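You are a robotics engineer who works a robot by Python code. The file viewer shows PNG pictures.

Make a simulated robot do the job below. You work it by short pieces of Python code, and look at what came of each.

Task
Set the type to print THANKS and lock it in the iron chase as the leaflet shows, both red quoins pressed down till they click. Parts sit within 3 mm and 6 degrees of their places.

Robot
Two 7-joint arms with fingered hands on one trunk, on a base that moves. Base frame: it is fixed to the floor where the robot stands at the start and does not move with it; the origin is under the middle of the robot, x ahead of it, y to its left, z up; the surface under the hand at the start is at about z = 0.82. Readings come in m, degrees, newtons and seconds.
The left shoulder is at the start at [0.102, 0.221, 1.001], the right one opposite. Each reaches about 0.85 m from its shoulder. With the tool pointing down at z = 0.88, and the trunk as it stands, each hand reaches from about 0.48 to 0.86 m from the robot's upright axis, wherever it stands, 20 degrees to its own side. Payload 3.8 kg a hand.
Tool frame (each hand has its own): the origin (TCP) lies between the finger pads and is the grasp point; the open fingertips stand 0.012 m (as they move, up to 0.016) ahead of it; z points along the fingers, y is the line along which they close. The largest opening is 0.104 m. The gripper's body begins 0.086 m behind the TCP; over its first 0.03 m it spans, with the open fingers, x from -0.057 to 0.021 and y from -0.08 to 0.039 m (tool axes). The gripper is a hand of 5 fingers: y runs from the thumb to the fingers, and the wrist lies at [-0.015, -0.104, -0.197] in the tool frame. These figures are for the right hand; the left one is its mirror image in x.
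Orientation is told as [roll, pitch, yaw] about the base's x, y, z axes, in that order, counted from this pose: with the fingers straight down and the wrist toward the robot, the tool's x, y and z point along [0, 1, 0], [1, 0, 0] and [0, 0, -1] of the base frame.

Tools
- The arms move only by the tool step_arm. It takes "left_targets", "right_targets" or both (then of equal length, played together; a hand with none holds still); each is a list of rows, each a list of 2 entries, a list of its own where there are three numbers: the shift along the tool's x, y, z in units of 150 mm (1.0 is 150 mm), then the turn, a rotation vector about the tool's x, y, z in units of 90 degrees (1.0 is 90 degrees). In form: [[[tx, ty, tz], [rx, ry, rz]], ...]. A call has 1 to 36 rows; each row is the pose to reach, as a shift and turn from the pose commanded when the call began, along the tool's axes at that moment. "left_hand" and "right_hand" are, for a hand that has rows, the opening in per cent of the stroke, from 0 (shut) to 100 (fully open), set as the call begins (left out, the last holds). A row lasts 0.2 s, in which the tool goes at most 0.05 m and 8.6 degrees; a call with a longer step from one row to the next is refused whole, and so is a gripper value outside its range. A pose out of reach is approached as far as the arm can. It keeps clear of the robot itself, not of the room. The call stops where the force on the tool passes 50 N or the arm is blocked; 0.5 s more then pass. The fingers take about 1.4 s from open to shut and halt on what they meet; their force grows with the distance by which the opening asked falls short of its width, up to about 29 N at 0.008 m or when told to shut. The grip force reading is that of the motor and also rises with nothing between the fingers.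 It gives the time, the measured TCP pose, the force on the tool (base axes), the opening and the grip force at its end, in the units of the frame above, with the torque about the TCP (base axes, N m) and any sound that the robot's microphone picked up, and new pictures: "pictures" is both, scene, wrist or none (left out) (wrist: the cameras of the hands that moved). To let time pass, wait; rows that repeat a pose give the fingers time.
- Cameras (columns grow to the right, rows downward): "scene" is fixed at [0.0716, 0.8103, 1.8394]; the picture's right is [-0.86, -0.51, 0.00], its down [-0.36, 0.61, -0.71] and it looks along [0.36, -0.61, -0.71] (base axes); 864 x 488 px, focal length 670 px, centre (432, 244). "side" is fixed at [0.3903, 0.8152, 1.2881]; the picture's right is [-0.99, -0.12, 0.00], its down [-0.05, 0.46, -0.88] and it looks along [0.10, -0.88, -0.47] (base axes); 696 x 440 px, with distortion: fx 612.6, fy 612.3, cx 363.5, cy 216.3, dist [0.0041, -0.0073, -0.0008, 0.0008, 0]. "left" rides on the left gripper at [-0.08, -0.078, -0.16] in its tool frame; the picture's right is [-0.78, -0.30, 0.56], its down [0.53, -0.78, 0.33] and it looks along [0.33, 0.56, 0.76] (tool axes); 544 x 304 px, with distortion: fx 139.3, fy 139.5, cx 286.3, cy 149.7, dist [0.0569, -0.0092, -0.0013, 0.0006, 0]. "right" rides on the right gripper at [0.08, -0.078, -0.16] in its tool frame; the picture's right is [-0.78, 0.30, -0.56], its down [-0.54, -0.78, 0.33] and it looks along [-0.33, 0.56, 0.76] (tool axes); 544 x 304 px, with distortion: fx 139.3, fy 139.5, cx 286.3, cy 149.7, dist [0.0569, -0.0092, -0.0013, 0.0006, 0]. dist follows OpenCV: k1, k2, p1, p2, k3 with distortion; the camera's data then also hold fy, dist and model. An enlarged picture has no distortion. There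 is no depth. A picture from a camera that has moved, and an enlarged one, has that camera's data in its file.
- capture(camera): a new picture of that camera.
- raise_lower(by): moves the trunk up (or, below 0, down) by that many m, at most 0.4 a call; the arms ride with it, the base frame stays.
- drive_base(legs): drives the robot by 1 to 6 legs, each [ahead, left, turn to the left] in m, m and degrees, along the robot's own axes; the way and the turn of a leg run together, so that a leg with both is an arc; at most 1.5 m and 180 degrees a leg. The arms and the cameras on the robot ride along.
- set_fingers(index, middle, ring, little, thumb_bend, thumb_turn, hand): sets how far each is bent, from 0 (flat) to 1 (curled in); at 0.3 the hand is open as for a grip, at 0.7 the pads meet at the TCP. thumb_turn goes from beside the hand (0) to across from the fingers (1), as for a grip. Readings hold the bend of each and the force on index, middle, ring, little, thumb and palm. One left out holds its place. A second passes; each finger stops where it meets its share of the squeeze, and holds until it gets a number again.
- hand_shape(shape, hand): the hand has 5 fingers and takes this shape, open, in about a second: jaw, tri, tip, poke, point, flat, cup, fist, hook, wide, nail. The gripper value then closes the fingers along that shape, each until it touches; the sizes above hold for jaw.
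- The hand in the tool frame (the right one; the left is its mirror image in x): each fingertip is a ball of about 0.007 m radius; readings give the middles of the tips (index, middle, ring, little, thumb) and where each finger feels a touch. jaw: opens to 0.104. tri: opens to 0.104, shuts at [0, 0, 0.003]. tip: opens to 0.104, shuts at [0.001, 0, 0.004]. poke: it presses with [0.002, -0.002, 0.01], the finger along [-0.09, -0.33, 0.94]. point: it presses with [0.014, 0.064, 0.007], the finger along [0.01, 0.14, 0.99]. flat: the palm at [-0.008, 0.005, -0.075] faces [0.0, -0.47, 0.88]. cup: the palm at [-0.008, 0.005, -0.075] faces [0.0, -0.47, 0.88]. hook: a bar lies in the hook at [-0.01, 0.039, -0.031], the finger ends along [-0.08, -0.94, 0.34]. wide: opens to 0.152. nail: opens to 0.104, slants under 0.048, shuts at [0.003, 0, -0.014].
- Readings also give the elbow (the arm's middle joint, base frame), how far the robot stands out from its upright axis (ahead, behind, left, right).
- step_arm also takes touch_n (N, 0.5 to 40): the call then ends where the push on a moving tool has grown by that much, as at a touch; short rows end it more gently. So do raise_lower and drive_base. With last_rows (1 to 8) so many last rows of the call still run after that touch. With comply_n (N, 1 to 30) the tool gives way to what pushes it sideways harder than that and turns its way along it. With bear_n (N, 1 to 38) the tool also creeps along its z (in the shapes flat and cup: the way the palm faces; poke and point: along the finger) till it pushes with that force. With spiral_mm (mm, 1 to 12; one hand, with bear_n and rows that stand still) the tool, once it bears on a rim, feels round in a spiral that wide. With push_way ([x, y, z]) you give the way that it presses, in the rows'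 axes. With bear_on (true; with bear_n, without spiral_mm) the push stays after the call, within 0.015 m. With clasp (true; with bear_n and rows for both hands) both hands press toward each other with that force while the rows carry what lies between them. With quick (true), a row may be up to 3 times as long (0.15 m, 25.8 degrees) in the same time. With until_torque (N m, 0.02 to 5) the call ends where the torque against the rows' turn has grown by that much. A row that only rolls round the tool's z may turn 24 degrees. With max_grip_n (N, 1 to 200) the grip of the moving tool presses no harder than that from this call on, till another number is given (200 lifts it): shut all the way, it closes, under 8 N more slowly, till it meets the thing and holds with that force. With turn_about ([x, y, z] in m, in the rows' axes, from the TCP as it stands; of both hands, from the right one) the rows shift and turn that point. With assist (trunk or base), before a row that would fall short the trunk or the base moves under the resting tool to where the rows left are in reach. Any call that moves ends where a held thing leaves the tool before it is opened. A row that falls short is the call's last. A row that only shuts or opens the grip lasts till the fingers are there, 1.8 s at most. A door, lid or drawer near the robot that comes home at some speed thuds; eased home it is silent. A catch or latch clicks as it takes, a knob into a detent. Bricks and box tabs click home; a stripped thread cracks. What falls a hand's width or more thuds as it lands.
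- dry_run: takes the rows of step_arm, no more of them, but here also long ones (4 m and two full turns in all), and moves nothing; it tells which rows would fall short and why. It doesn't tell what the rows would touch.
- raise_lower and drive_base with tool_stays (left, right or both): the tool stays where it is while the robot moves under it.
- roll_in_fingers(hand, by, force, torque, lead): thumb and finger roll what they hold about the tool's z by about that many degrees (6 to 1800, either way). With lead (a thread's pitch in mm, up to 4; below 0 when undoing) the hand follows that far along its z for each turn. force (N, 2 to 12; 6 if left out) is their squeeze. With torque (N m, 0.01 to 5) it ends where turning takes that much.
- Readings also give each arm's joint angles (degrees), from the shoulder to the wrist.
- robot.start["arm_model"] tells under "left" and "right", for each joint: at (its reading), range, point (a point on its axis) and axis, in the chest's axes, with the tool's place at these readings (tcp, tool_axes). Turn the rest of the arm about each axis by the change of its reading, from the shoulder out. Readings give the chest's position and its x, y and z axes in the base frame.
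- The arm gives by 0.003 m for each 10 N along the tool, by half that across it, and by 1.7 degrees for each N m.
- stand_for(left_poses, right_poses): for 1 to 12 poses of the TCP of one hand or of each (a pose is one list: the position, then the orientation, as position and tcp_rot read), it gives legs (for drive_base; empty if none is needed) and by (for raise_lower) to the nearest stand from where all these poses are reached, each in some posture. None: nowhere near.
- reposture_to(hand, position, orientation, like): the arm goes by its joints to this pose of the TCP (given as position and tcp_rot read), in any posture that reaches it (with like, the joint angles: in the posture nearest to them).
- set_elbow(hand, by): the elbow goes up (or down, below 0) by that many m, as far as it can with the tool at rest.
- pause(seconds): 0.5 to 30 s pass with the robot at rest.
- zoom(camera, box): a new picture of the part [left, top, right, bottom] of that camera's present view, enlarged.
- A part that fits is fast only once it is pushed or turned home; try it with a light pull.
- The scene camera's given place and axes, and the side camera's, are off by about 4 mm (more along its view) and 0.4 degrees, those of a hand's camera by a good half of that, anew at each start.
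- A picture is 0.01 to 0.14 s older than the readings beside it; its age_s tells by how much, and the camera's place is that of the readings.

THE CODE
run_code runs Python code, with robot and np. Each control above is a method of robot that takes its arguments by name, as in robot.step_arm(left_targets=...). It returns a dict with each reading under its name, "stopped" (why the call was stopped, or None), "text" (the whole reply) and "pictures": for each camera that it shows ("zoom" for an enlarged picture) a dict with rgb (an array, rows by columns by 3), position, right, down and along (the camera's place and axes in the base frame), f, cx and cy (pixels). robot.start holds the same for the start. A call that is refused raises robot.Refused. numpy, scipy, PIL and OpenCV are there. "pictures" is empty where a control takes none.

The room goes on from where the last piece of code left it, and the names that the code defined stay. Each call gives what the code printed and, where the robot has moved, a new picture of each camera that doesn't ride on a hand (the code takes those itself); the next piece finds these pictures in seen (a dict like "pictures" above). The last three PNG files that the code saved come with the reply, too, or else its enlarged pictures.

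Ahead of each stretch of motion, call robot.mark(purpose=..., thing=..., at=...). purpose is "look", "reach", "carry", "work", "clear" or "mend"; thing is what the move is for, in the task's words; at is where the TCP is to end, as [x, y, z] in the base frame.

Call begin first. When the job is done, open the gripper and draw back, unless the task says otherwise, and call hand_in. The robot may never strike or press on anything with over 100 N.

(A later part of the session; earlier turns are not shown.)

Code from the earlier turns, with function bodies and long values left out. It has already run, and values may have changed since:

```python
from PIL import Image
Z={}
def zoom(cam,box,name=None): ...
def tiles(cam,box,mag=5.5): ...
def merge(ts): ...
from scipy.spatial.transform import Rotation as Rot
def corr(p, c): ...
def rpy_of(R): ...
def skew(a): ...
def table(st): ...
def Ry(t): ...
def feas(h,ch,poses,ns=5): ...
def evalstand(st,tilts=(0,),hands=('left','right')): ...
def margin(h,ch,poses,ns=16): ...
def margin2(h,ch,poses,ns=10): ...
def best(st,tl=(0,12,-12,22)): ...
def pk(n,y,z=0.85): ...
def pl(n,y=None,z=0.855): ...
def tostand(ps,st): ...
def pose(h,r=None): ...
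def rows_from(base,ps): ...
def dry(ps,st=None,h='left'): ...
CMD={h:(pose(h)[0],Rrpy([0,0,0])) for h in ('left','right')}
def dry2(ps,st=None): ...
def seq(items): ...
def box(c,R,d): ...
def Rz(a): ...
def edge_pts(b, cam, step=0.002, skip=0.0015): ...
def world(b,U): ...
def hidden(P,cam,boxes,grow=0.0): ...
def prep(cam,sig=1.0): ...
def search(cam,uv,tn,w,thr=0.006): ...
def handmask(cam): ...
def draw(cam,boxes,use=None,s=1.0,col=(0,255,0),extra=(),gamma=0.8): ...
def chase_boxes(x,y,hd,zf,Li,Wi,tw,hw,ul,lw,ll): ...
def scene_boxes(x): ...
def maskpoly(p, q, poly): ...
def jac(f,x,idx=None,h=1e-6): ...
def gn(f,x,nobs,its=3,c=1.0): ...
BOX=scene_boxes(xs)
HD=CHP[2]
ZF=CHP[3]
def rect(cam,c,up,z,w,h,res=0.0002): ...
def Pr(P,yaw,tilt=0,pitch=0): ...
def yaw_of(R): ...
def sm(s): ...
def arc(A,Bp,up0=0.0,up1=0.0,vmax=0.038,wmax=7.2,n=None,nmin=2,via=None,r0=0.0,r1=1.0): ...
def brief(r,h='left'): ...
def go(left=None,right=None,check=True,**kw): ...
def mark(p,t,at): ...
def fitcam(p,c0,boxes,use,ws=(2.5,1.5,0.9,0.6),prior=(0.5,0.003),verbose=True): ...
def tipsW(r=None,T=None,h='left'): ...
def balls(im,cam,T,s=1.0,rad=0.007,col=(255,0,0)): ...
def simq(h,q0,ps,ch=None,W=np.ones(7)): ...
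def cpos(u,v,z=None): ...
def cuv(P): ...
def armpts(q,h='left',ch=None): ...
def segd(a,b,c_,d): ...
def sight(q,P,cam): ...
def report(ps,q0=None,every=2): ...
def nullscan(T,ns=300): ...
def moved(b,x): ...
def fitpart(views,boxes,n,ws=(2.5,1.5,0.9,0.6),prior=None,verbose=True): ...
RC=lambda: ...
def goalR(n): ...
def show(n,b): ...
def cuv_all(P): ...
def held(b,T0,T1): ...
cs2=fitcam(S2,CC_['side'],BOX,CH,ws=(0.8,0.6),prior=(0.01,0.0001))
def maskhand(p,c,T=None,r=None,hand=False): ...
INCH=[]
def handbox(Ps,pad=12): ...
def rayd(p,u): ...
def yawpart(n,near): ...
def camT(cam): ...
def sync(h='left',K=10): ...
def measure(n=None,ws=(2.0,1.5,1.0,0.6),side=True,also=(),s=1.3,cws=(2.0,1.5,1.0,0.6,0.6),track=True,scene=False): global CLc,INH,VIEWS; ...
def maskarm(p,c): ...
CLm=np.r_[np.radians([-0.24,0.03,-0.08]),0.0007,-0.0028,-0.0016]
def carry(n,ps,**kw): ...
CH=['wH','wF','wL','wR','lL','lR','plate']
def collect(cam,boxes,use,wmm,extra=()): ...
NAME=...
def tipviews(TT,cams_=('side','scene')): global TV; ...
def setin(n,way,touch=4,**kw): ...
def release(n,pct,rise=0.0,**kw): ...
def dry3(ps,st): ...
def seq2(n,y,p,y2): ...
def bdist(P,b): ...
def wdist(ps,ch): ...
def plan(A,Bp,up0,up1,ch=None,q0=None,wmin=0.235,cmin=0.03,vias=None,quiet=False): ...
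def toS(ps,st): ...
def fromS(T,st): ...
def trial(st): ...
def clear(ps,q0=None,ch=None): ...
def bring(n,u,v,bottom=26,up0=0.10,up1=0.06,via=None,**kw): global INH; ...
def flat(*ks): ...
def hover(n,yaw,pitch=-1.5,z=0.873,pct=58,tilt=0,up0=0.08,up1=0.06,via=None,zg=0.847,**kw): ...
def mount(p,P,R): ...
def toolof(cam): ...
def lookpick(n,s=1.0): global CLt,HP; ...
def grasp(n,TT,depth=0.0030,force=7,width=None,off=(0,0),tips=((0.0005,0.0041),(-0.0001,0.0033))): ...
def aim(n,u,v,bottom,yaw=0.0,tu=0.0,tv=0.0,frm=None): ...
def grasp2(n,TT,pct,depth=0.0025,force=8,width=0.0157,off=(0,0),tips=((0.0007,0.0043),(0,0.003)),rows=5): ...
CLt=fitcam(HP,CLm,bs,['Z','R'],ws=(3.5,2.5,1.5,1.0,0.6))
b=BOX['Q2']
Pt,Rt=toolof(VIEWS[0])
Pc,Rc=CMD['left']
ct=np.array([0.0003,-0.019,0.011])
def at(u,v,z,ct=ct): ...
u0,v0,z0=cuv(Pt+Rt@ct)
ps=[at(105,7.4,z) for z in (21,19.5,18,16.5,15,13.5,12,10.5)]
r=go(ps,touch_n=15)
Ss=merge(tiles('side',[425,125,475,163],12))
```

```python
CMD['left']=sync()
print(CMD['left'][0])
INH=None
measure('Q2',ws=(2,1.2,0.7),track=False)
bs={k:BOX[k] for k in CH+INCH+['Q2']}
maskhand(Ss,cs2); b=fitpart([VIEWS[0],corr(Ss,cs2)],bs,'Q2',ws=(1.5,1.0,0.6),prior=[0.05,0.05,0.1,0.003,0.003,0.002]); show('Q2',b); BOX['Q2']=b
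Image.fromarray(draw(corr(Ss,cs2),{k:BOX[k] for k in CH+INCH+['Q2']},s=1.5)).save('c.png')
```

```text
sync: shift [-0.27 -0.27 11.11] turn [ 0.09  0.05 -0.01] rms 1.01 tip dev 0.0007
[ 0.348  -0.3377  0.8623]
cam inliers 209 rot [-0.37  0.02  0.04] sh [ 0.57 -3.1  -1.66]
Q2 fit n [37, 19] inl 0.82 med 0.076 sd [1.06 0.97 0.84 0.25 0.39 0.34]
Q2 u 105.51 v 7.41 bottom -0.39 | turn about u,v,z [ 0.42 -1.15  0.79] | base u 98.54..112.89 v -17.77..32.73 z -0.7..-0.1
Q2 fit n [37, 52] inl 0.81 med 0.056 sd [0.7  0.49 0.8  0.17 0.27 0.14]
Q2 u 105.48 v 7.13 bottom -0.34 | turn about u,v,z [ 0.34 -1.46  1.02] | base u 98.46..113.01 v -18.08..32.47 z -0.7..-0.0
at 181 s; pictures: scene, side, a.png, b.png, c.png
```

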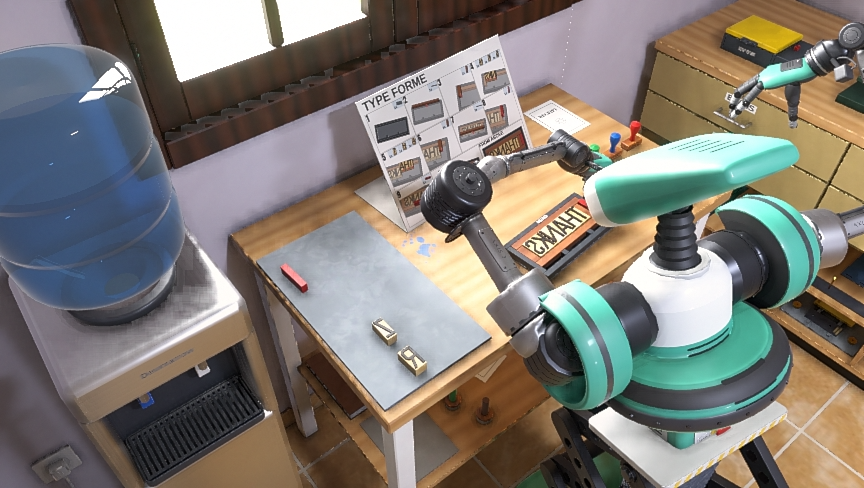

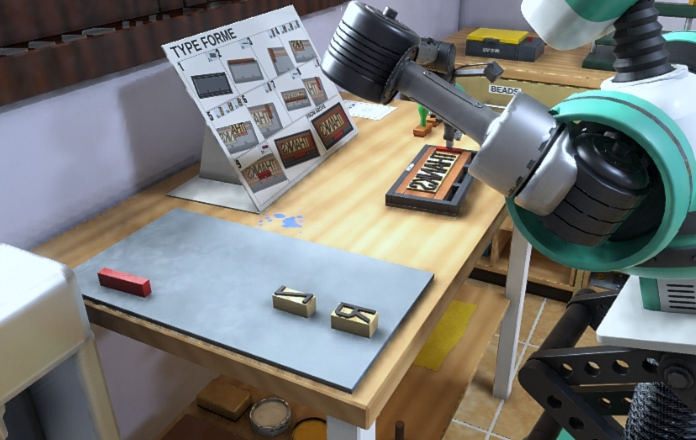

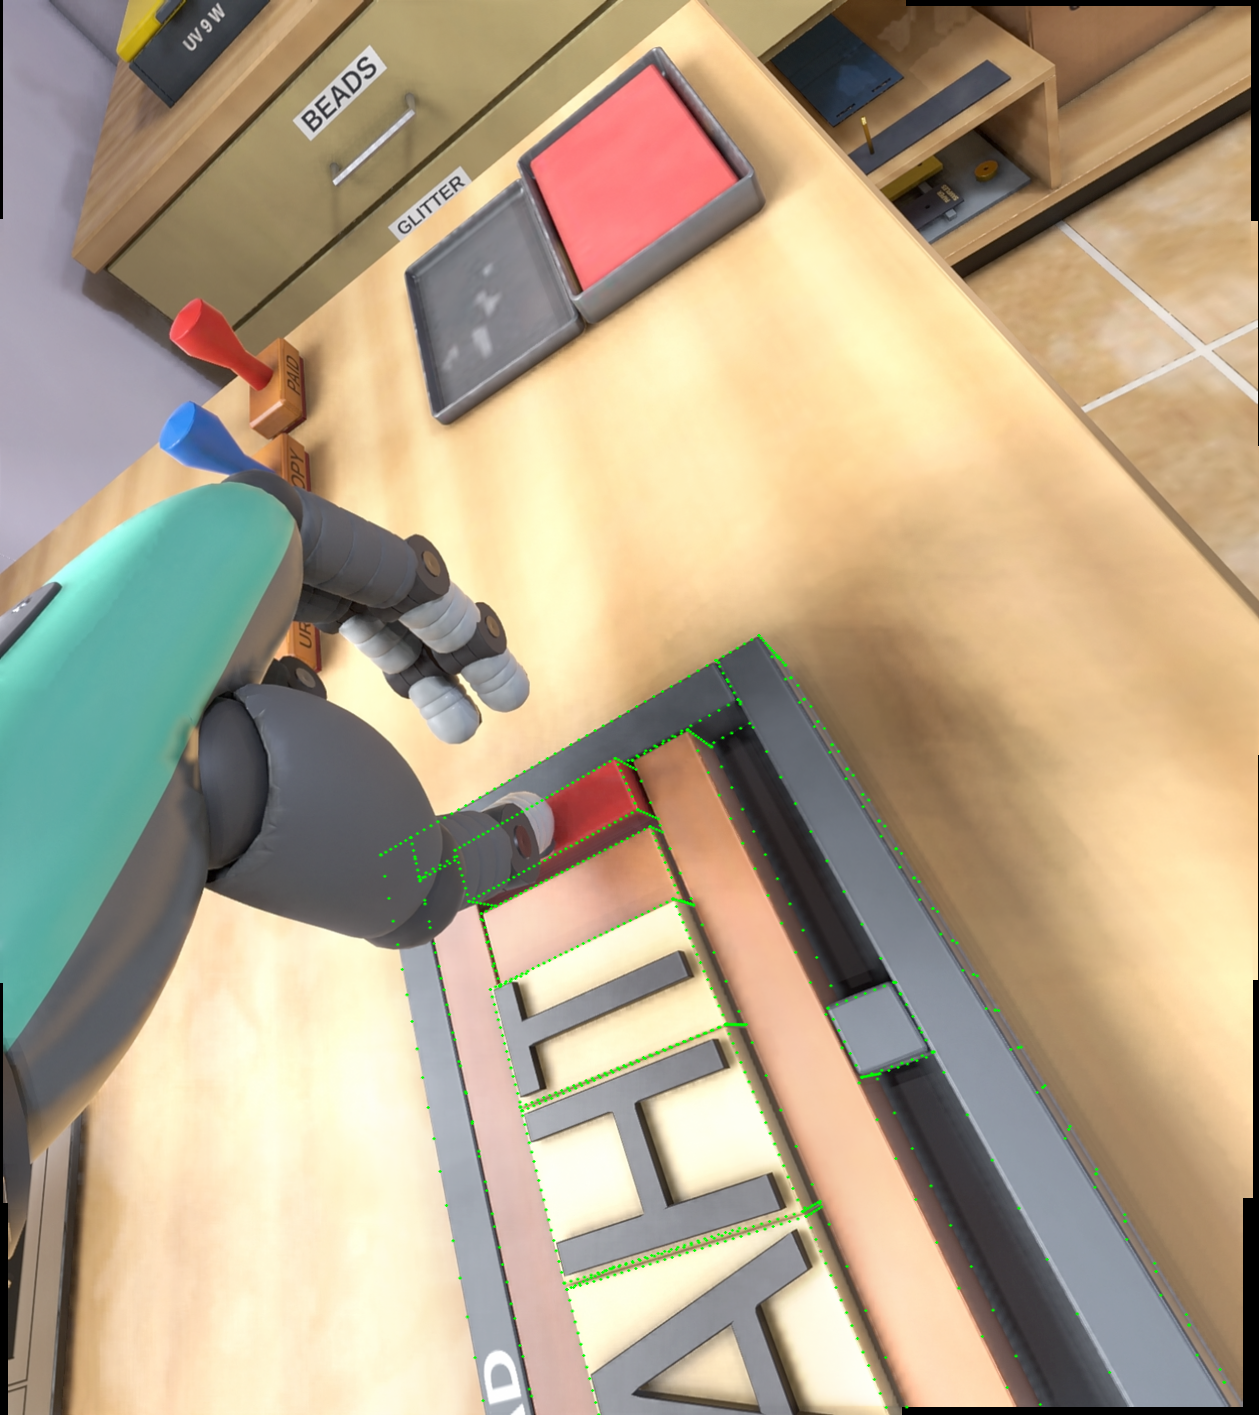

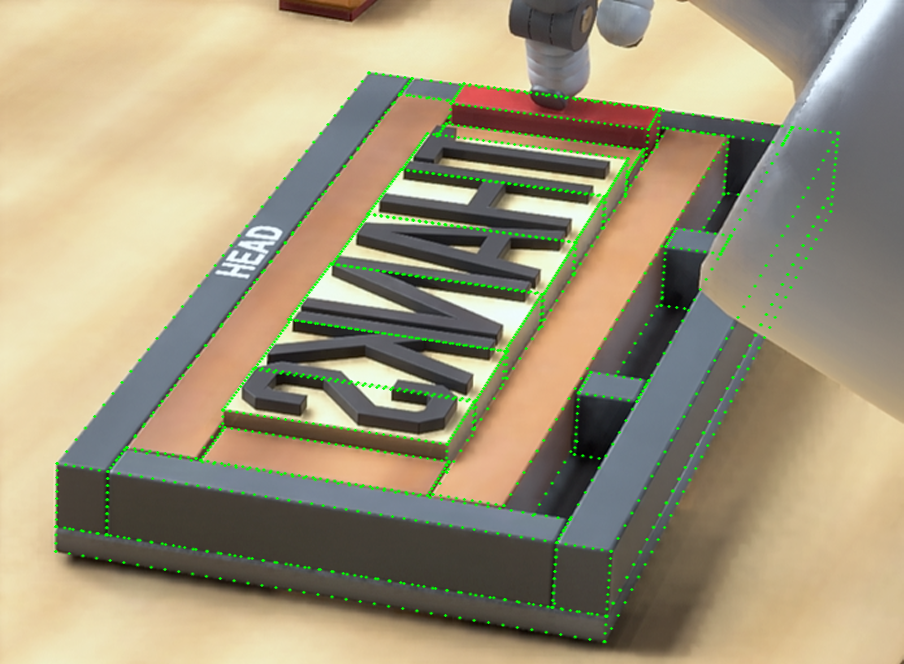

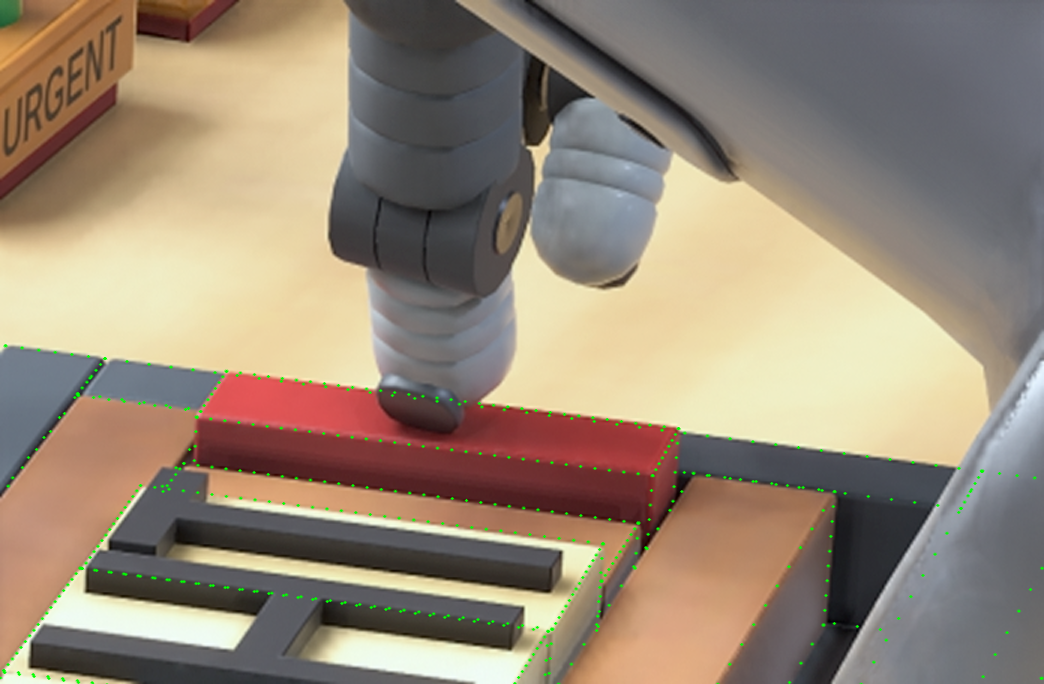

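```python
INCH.append('Q2'); flat('Q2')
hv=Pr([*BOX['Q1'][0][:2],0.876],73.5,0,-4)
print('turn',np.degrees(Rot.from_matrix(hv[1]@CMD['left'][1].T).as_rotvec()).round(1))
L=plan(CMD['left'],hv,0.08,0.06)
if L is not None:
    for p in L[::3]: print(p[0].round(3),rpy_of(p[1]).round(0))
    print(robot.dry_run(left_targets=rows_from(CMD['left'],L+[Pr([*BOX['Q1'][0][:2],0.849],73.5,0,-4)]))['text'])
```

```text
turn [  0.6   1.  177.7]
plan (0, 0, 1) rows 29 {'leaflet': (0.07, 'hand', 16), 'cooler': (0.088, 'hand', 28), 'bottle': (0.148, 'hand', 26), 'tray': (0.131, 'wrist', 28)}
[ 0.348 -0.338  0.868] [  -0.   -5. -104.]
[ 0.384 -0.295  0.907] [ -0.  -5. -90.]
[ 0.435 -0.234  0.918] [ -0.  -5. -69.]
[ 0.487 -0.172  0.923] [ -0.  -4. -47.]
[ 0.539 -0.111  0.926] [ -0.  -4. -26.]
[ 0.59  -0.049  0.926] [-0. -4. -5.]
[0.642 0.012 0.924] [-0. -4. 16.]
[0.693 0.073 0.92 ] [-0. -4. 37.]
[0.745 0.135 0.911] [-0. -4. 58.]
[0.783 0.18  0.882] [-0. -4. 73.]
every row is in reach
left fingertips at the last pose, as now bent (base frame): [[0.796, 0.194, 0.846], [0.78, 0.198, 0.846], [0.756, 0.177, 0.904], [0.745, 0.179, 0.91], [0.779, 0.162, 0.845]]
at 181 s; pictures: scene, side
```

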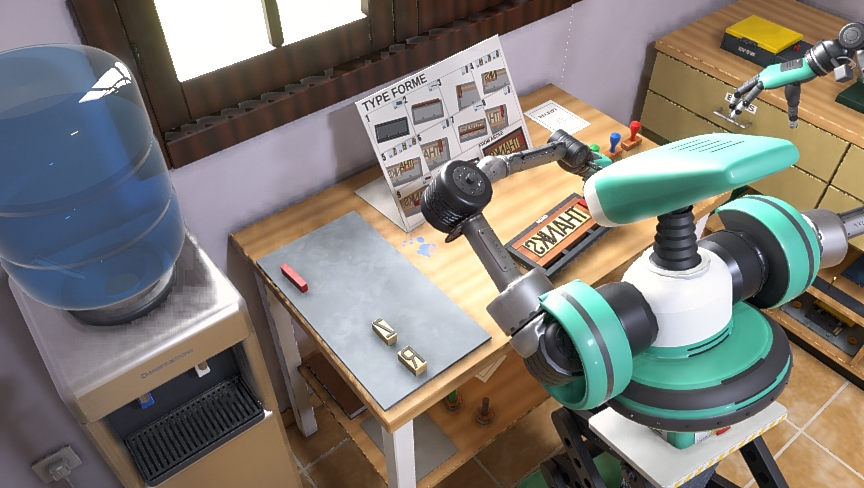

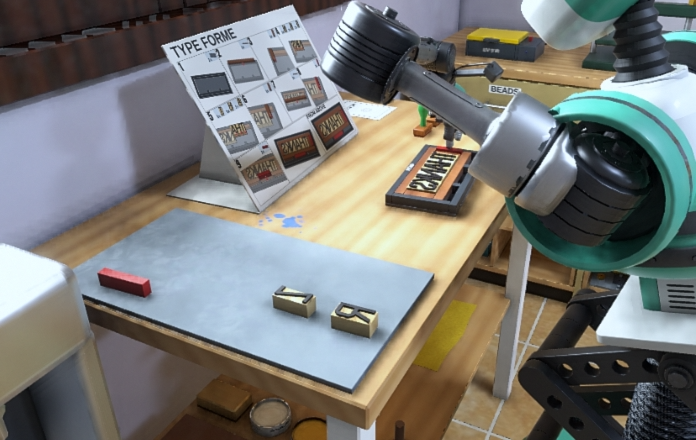

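```python
mark('reach',NAME['Q1'],hv[0]); r=go(L,left_hand=22)
if r is not None and not r['stopped']:
    TT=lookpick('Q1'); tipviews(TT)
```

```text
t 186.9 stopped None | pos [0.7833 0.1804 0.8742] rot [-0.2, -4.0, 73.6] | err mm [ 0.2  0.1 -1.8] deg [-0.06 -0.19  0.09]
  F [-0.2, 0.2, 0.3] M [0.0, -0.01, -0.02] open 0.022 grip 0.1 ff [0.0, 0.0, 0.1, 0.1, 0.0, 0.1]
  tips [[-0.0089, 0.0185, 0.0044], [0.0073, 0.0174, 0.0047], [0.0251, -0.0067, -0.0563], [0.0357, -0.0086, -0.0624], [-0.0007, -0.0209, 0.0022]] q [137.0, 50.6, -125.5, 73.2, 74.5, -103.3, 116.7] elbow [0.4836, 0.2835, 1.0894]
  > left joints allow a turn about the tool's z of: [180.0, -50.0]
cam fit: n 99 inl 0.93 med mm 0.02 rot [-0.26  0.17 -0.11] sh [ 0.37 -3.67 -2.82]
true-read [ 1.5 -0.4  1.1] true-cmd [ 1.7 -0.4 -0.7] rot [-0.1  -0.28 -0.21]
at 187 s; pictures: scene, side, a.png, b.png
```

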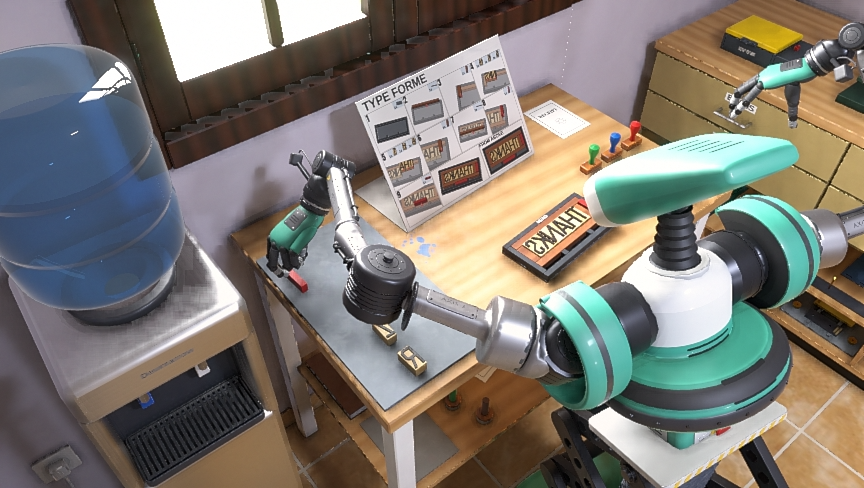

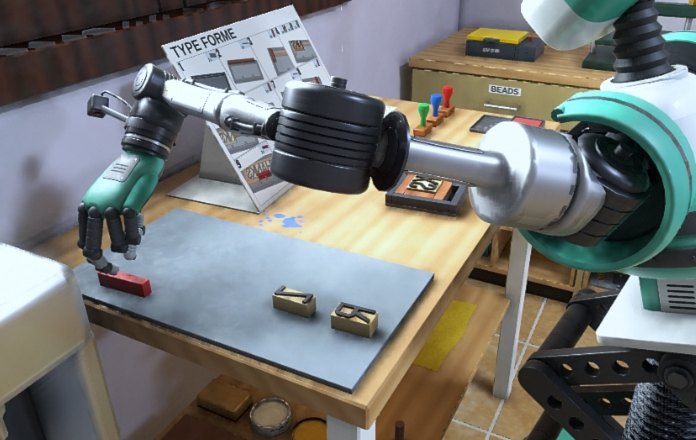

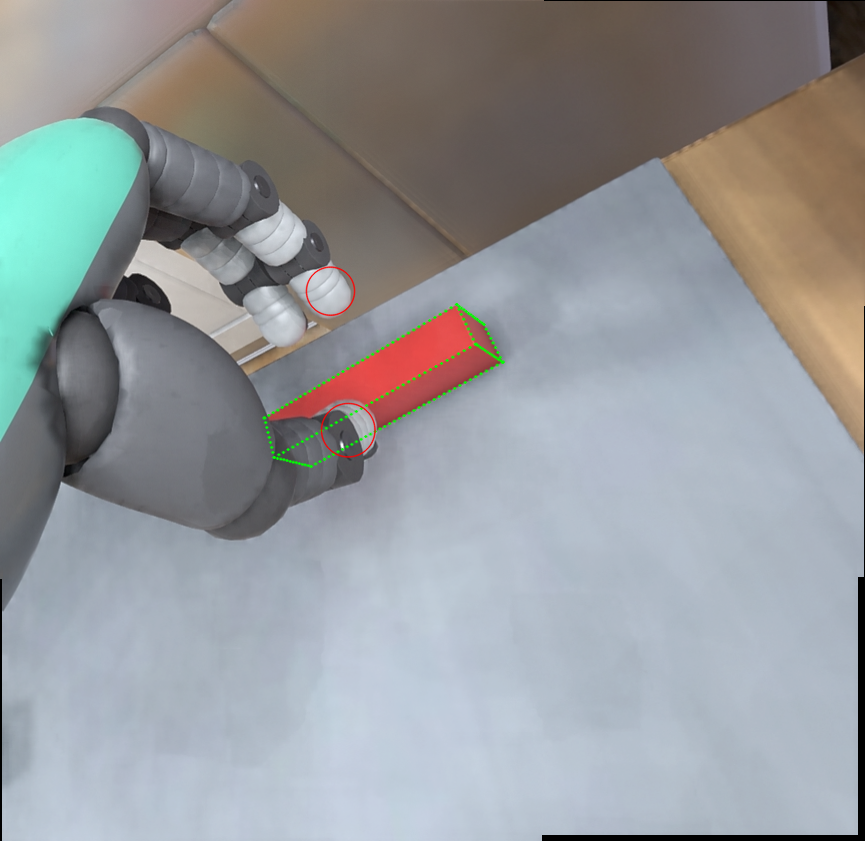

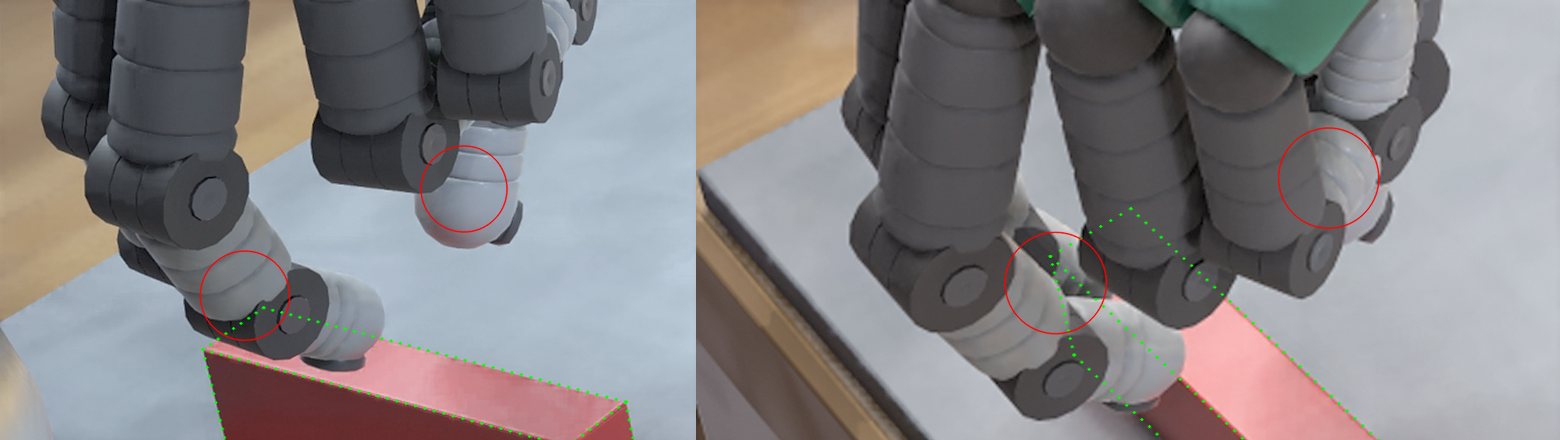

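```python
r=grasp2('Q1',TT,22,depth=0.0023,width=0.0136,rows=4)
if r is not None:
    r=go([CMD['left']],left_hand=0,max_grip_n=12)
    HP=merge(tiles('left',[225,105,400,275],5.0)); prep(HP); maskhand(HP,CLm,hand=True); cam=corr(HP,CLt)
    bs={'Q1':BOX['Q1']}
    Qfit=fitpart([cam],bs,'Q1',ws=(4,3,2,1,0.6),prior=[0.05,0.05,0.1,0.004,0.004,0.001])
    print(Qfit[0],np.degrees(Rot.from_matrix(Qfit[1]).as_euler('xyz'))); bs['Q1']=Qfit; Image.fromarray(draw(cam,bs)).save('a.png')
    TT=toolof(cam); Qh=held(Qfit,TT,CMD['left']); print('in tool',CMD['left'][1].T@(Qh[0]-CMD['left'][0]))
```

```text
descent [ -1.3   0.6 -25.6]
t 188.1 stopped None | pos [0.7819 0.1821 0.8499] rot [-0.2, -4.1, 73.6] | err mm [ 0.2  1.2 -0.5] deg [ 0.04 -0.22  0.09]
  F [0.3, 0.5, -0.2] M [-0.01, -0.01, -0.02] open 0.022 grip 0.0 ff [0.0, 0.1, 0.1, 0.1, 0.0, 0.0]
  tips [[-0.0089, 0.0185, 0.0044], [0.0073, 0.0174, 0.0047], [0.0251, -0.0067, -0.0563], [0.0357, -0.0086, -0.0624], [-0.0007, -0.0209, 0.0022]] q [134.6, 51.4, -125.4, 74.5, 73.7, -101.5, 118.8] elbow [0.4877, 0.289, 1.08]
  > left joints allow a turn about the tool's z of: [190.0, -50.0]
t 189.6 stopped None | pos [0.782  0.1821 0.8499] rot [-0.2, -4.0, 73.6] | err mm [ 0.3  1.2 -0.5] deg [-0.06 -0.19  0.09]
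  F [0.6, -0.1, -0.1] M [-0.01, 0.02, -0.05] open 0.0103 grip 11.4 ff [5.1, 6.2, 0.1, 0.0, 11.1, 0.0]
  tips [[-0.0075, 0.0131, 0.0042], [0.0082, 0.0116, 0.0041], [0.0239, -0.0077, -0.0609], [0.0348, -0.0067, -0.0678], [-0.0001, -0.0123, 0.003]] q [134.6, 51.4, -125.4, 74.5, 73.7, -101.5, 118.8] elbow [0.4869, 0.2886, 1.0829]
  > left_touch: [[-0.0082, 0.0081, 0.0028], [0.0088, 0.0063, 0.0046], -, -, [-0.0003, -0.0067, 0.0028]]
  > left joints allow a turn about the tool's z of: [190.0, -50.0]
Q1 fit n [75] inl 0.95 med 0.032 sd [0.54 0.67 0.46 0.17 0.5  0.85]
[0.7843 0.1802 0.8384] [ -0.0331  -0.0422 -13.932 ]
in tool [ 0.0006 -0.0007  0.012 ]
at 190 s; pictures: scene, side, a.png
```

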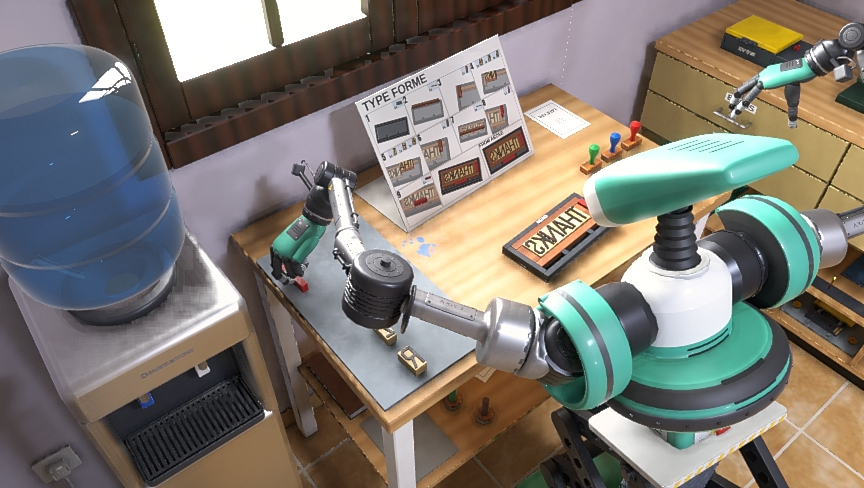

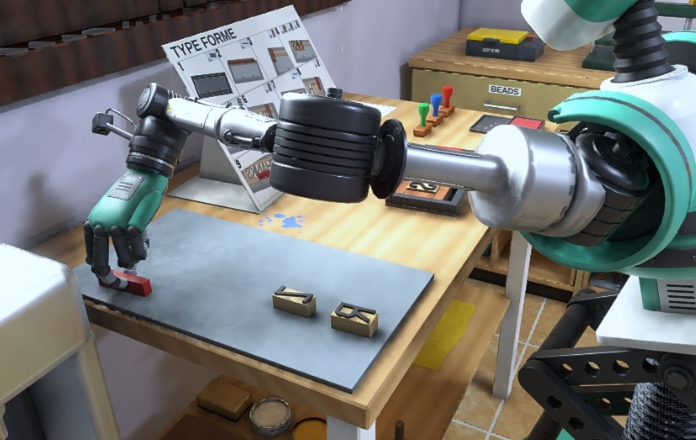

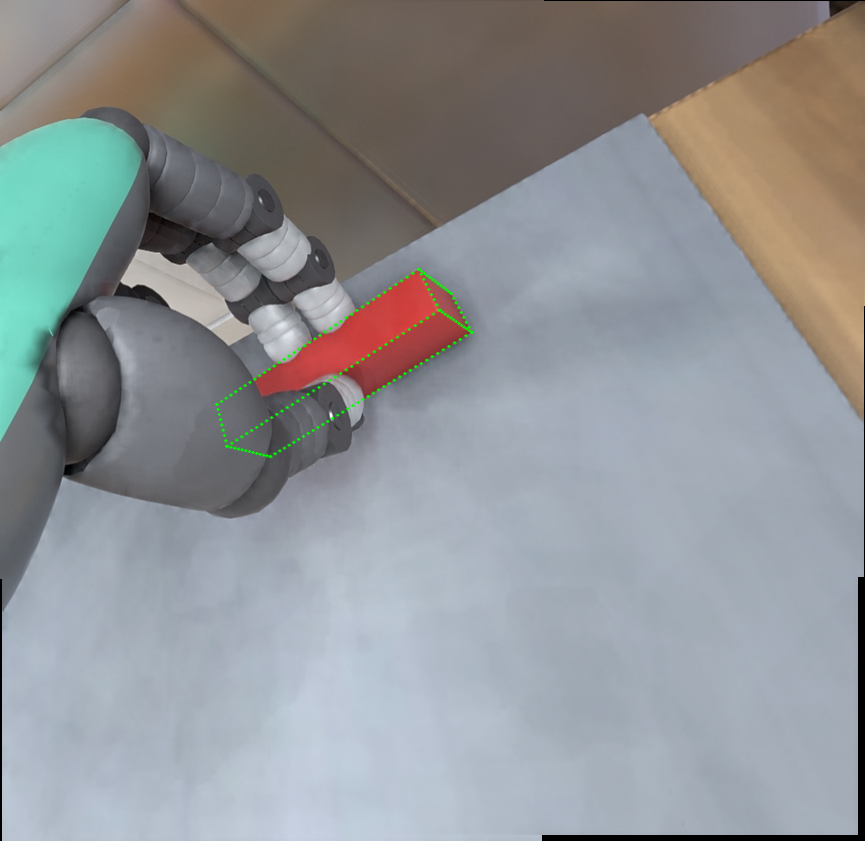

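```python
BOX['Q1']=Qh; INH=None
t=aim('Q1',0,-42.1,25,tu=-7); print(t[0],rpy_of(t[1])); show('Q1',held(BOX['Q1'],CMD['left'],t))
L=plan(CMD['left'],t,0.10,0.06)
d=robot.dry_run(left_targets=rows_from(CMD['left'],L+[aim('Q1',0,-41,9)]))['text'].split('\n')[0]; print(d)
if L is not None and 'every row' in d and abs(rpy_of(t[1])[2]-HD)<10:
    mark('carry',NAME['Q1'],t[0]); r=carry('Q1',L)
    measure('Q1',ws=(4,3,2,1.2,0.7),cws=(3,2,1.5,1,0.6),scene=True,also=['B1'])
```

```text
[ 0.3325 -0.2085  0.8752] [ -0.6417   3.0445 -17.1232]
Q1 u -0.00 v -42.10 bottom 25.00 | turn about u,v,z [-7.  0. -0.] | base u -37.11..37.11 v -50.11..-36.61 z 24.2..25.9
plan (0, 0, 1) rows 21 {'leaflet': (0.078, 'hand', 4), 'cooler': (0.088, 'hand', 0), 'bottle': (0.155, 'hand', 1), 'tray': (0.111, 'wrist', 0)}
every row is in reach
t 194.3 stopped None | pos [ 0.3333 -0.2063  0.8749] rot [-0.6, 3.2, -16.9] | err mm [ 0.8  2.2 -0.3] deg [0.09 0.14 0.22]
  F [-0.9, -0.1, -0.9] M [0.01, -0.03, -0.01] open 0.0102 grip 11.7 ff [4.9, 6.0, 0.0, 0.1, 10.7, 0.0]
  tips [[-0.0082, 0.0111, 0.0031], [0.0082, 0.0116, 0.0041], [0.0247, -0.0054, -0.0645], [0.0373, -0.0061, -0.0712], [-0.0001, -0.0123, 0.003]] q [140.9, 9.0, -98.5, 118.9, 87.4, -89.0, 121.0] elbow [0.4421, 0.0851, 1.1601]
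  > left_touch: [[-0.0074, 0.0081, 0.0038], [0.0083, 0.0074, 0.0048], -, -, [-0.0003, -0.0066, 0.0032]]
  > left joints allow a turn about the tool's z of: [270.0, -80.0]
cam inliers 314 rot [-0.22 -0.29 -0.03] sh [ 2.67 -3.58 -2.43]
Q1 fit n [69, 68, 64] inl 0.85 med 0.068 sd [0.32 0.31 0.17 0.09 0.14 0.17]
Q1 u 1.42 v -40.46 bottom 24.24 | turn about u,v,z [-7.89 -0.82 -0.74] | base u -35.63..38.75 v -49.05..-34.70 z 22.8..25.8
B1 fit n [51, 43, 31] inl 0.9 med 0.062 sd [0.11 0.11 0.06 0.12 0.21 0.25]
B1 u -0.05 v -27.33 bottom -0.13 | turn about u,v,z [-0.02 -0.   -0.22] | base u -111.77..111.67 v -35.52..-19.15 z -0.1..-0.1
at 194 s; pictures: scene, side, a.png, b.png, c.png
```

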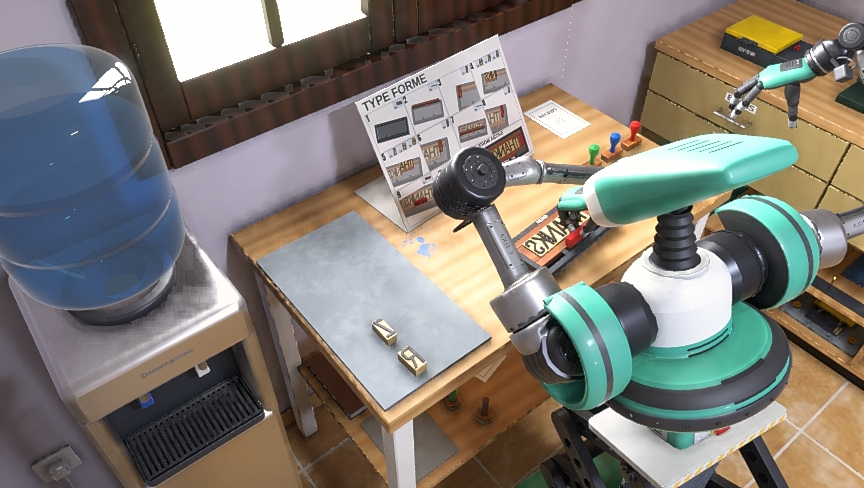

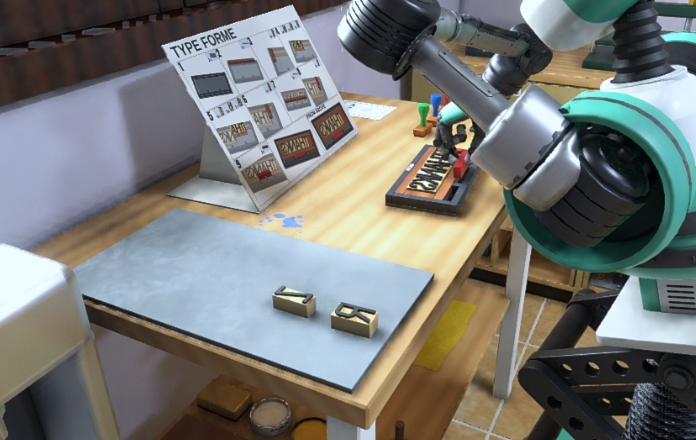

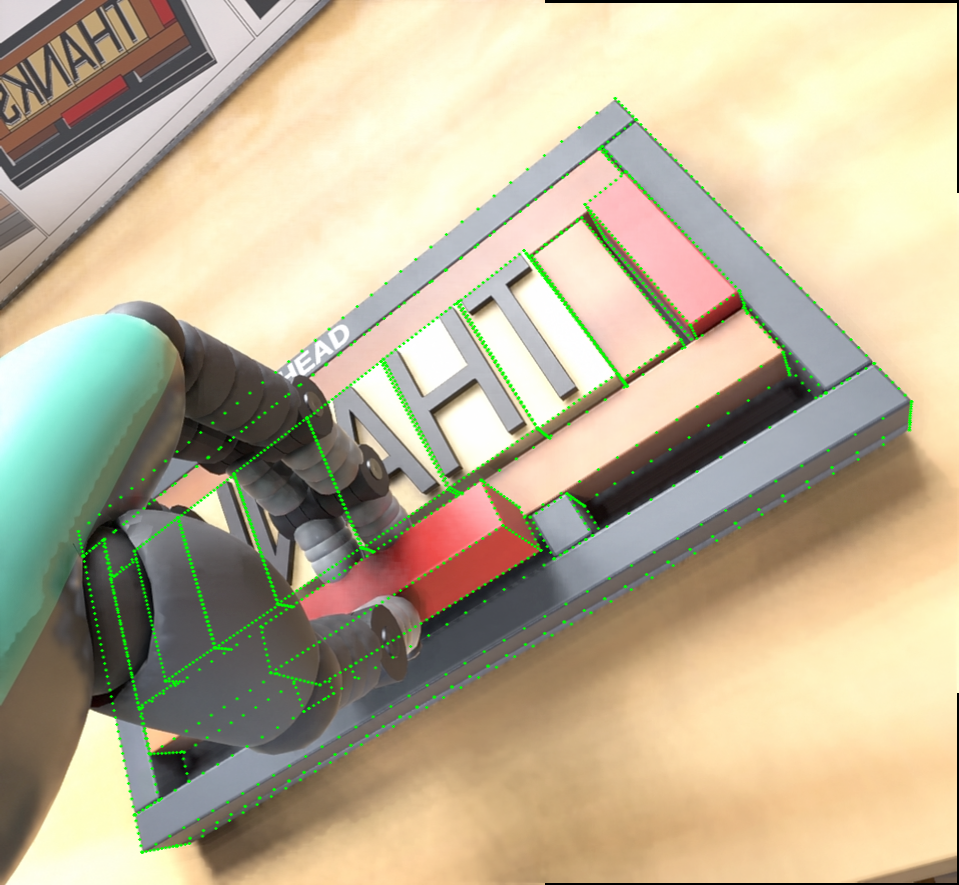

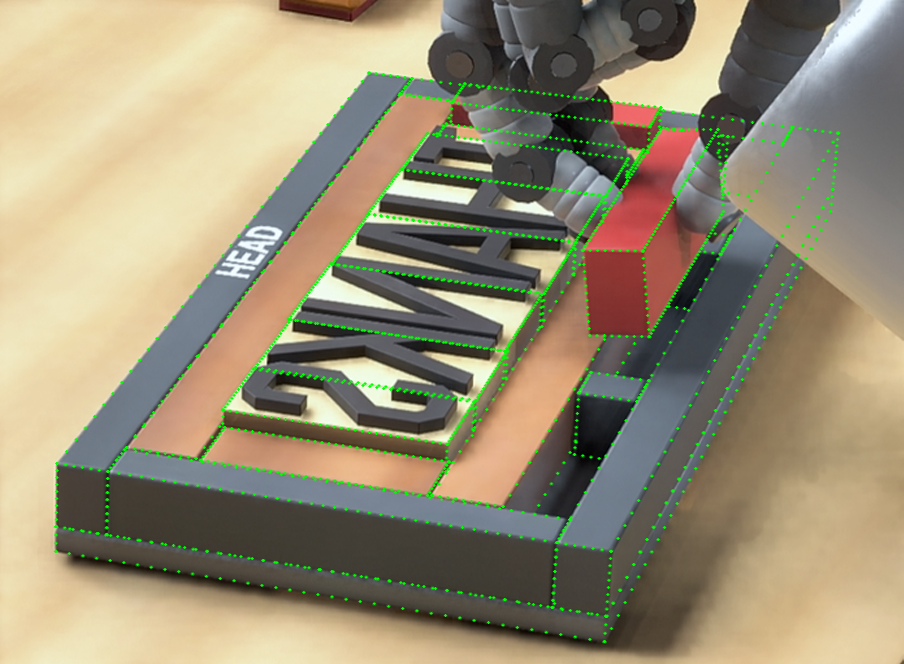

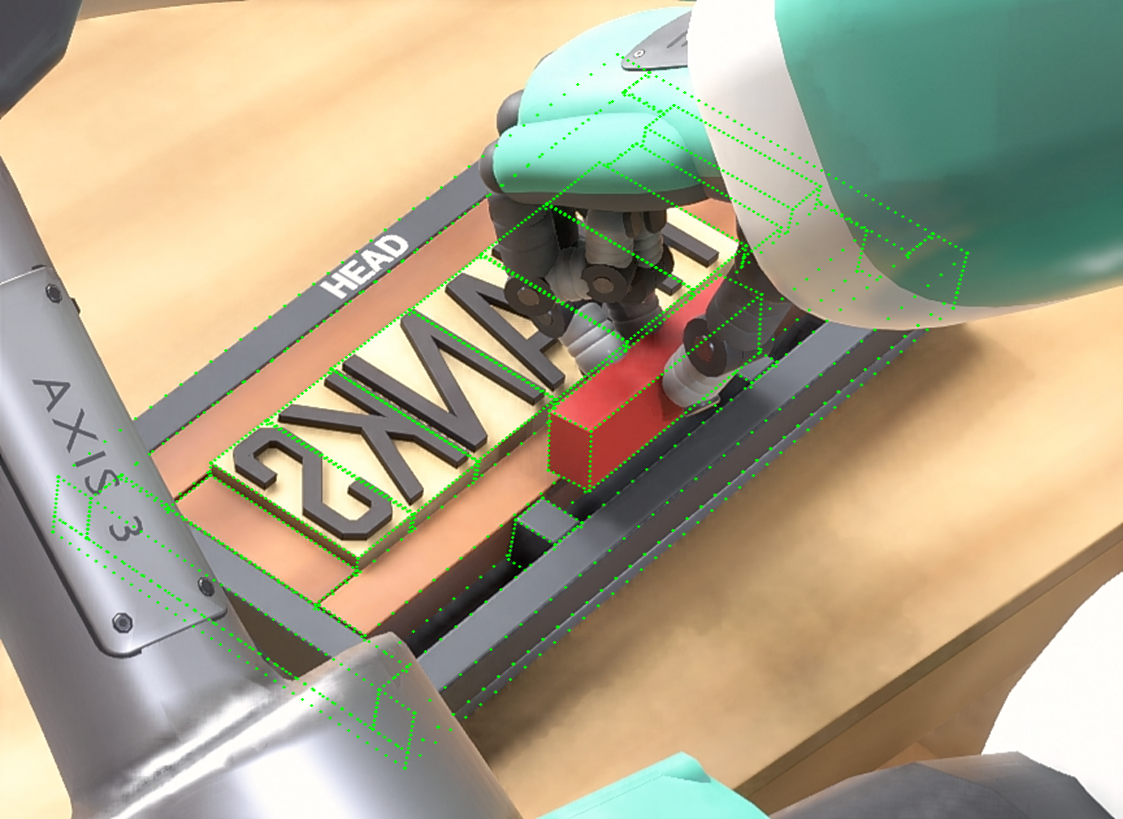

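```python
flat('B1')
r=setin('Q1',[(0.3,-41.7,21,0,-8,0),(-0.1,-42.1,17.2,0,-8,0)],touch=3,scene=True)
```

```text
t 195.2 stopped None | pos [ 0.3316 -0.2059  0.8676] rot [0.3, 3.4, -16.4] | err mm [ 0.3  0.9 -0.6] deg [ 0.13  0.18 -0.01]
  F [0.6, 0.0, -0.3] M [-0.02, -0.02, 0.0] open 0.0082 grip 12.0 ff [4.6, 6.6, 0.0, 0.0, 11.2, 0.0]
  tips [[-0.0082, 0.0111, 0.0031], [0.0082, 0.0116, 0.0041], [0.0252, -0.0042, -0.065], [0.0373, -0.0061, -0.0712], [0.001, -0.0122, 0.0033]] q [140.5, 8.2, -99.1, 118.9, 87.3, -89.3, 121.8] elbow [0.4443, 0.083, 1.1599]
  > left_touch: [[-0.0081, 0.0079, 0.0029], [0.0079, 0.007, 0.0043], -, -, [0.0009, -0.0067, 0.0043]]
  > left joints allow a turn about the tool's z of: [270.0, -80.0]
cam inliers 372 rot [-0.16 -0.44 -0.19] sh [ 2.55 -3.98 -0.7 ]
Q1 u -0.16 v -41.93 bottom 17.32 | turn about u,v,z [-7.88 -0.13 -0.24] | base u -37.27..37.00 v -50.23..-36.46 z 16.4..18.4
Q1 fit n [59, 53, 56] inl 0.74 med 0.131 sd [0.29 0.5  0.18 0.11 0.13 0.17]
Q1 u -0.42 v -41.77 bottom 16.94 | turn about u,v,z [-6.46 -0.25 -1.46] | base u -37.65..36.88 v -50.62..-35.25 z 16.0..18.0
at 195 s; pictures: scene, side, a.png, b.png, c.png
```

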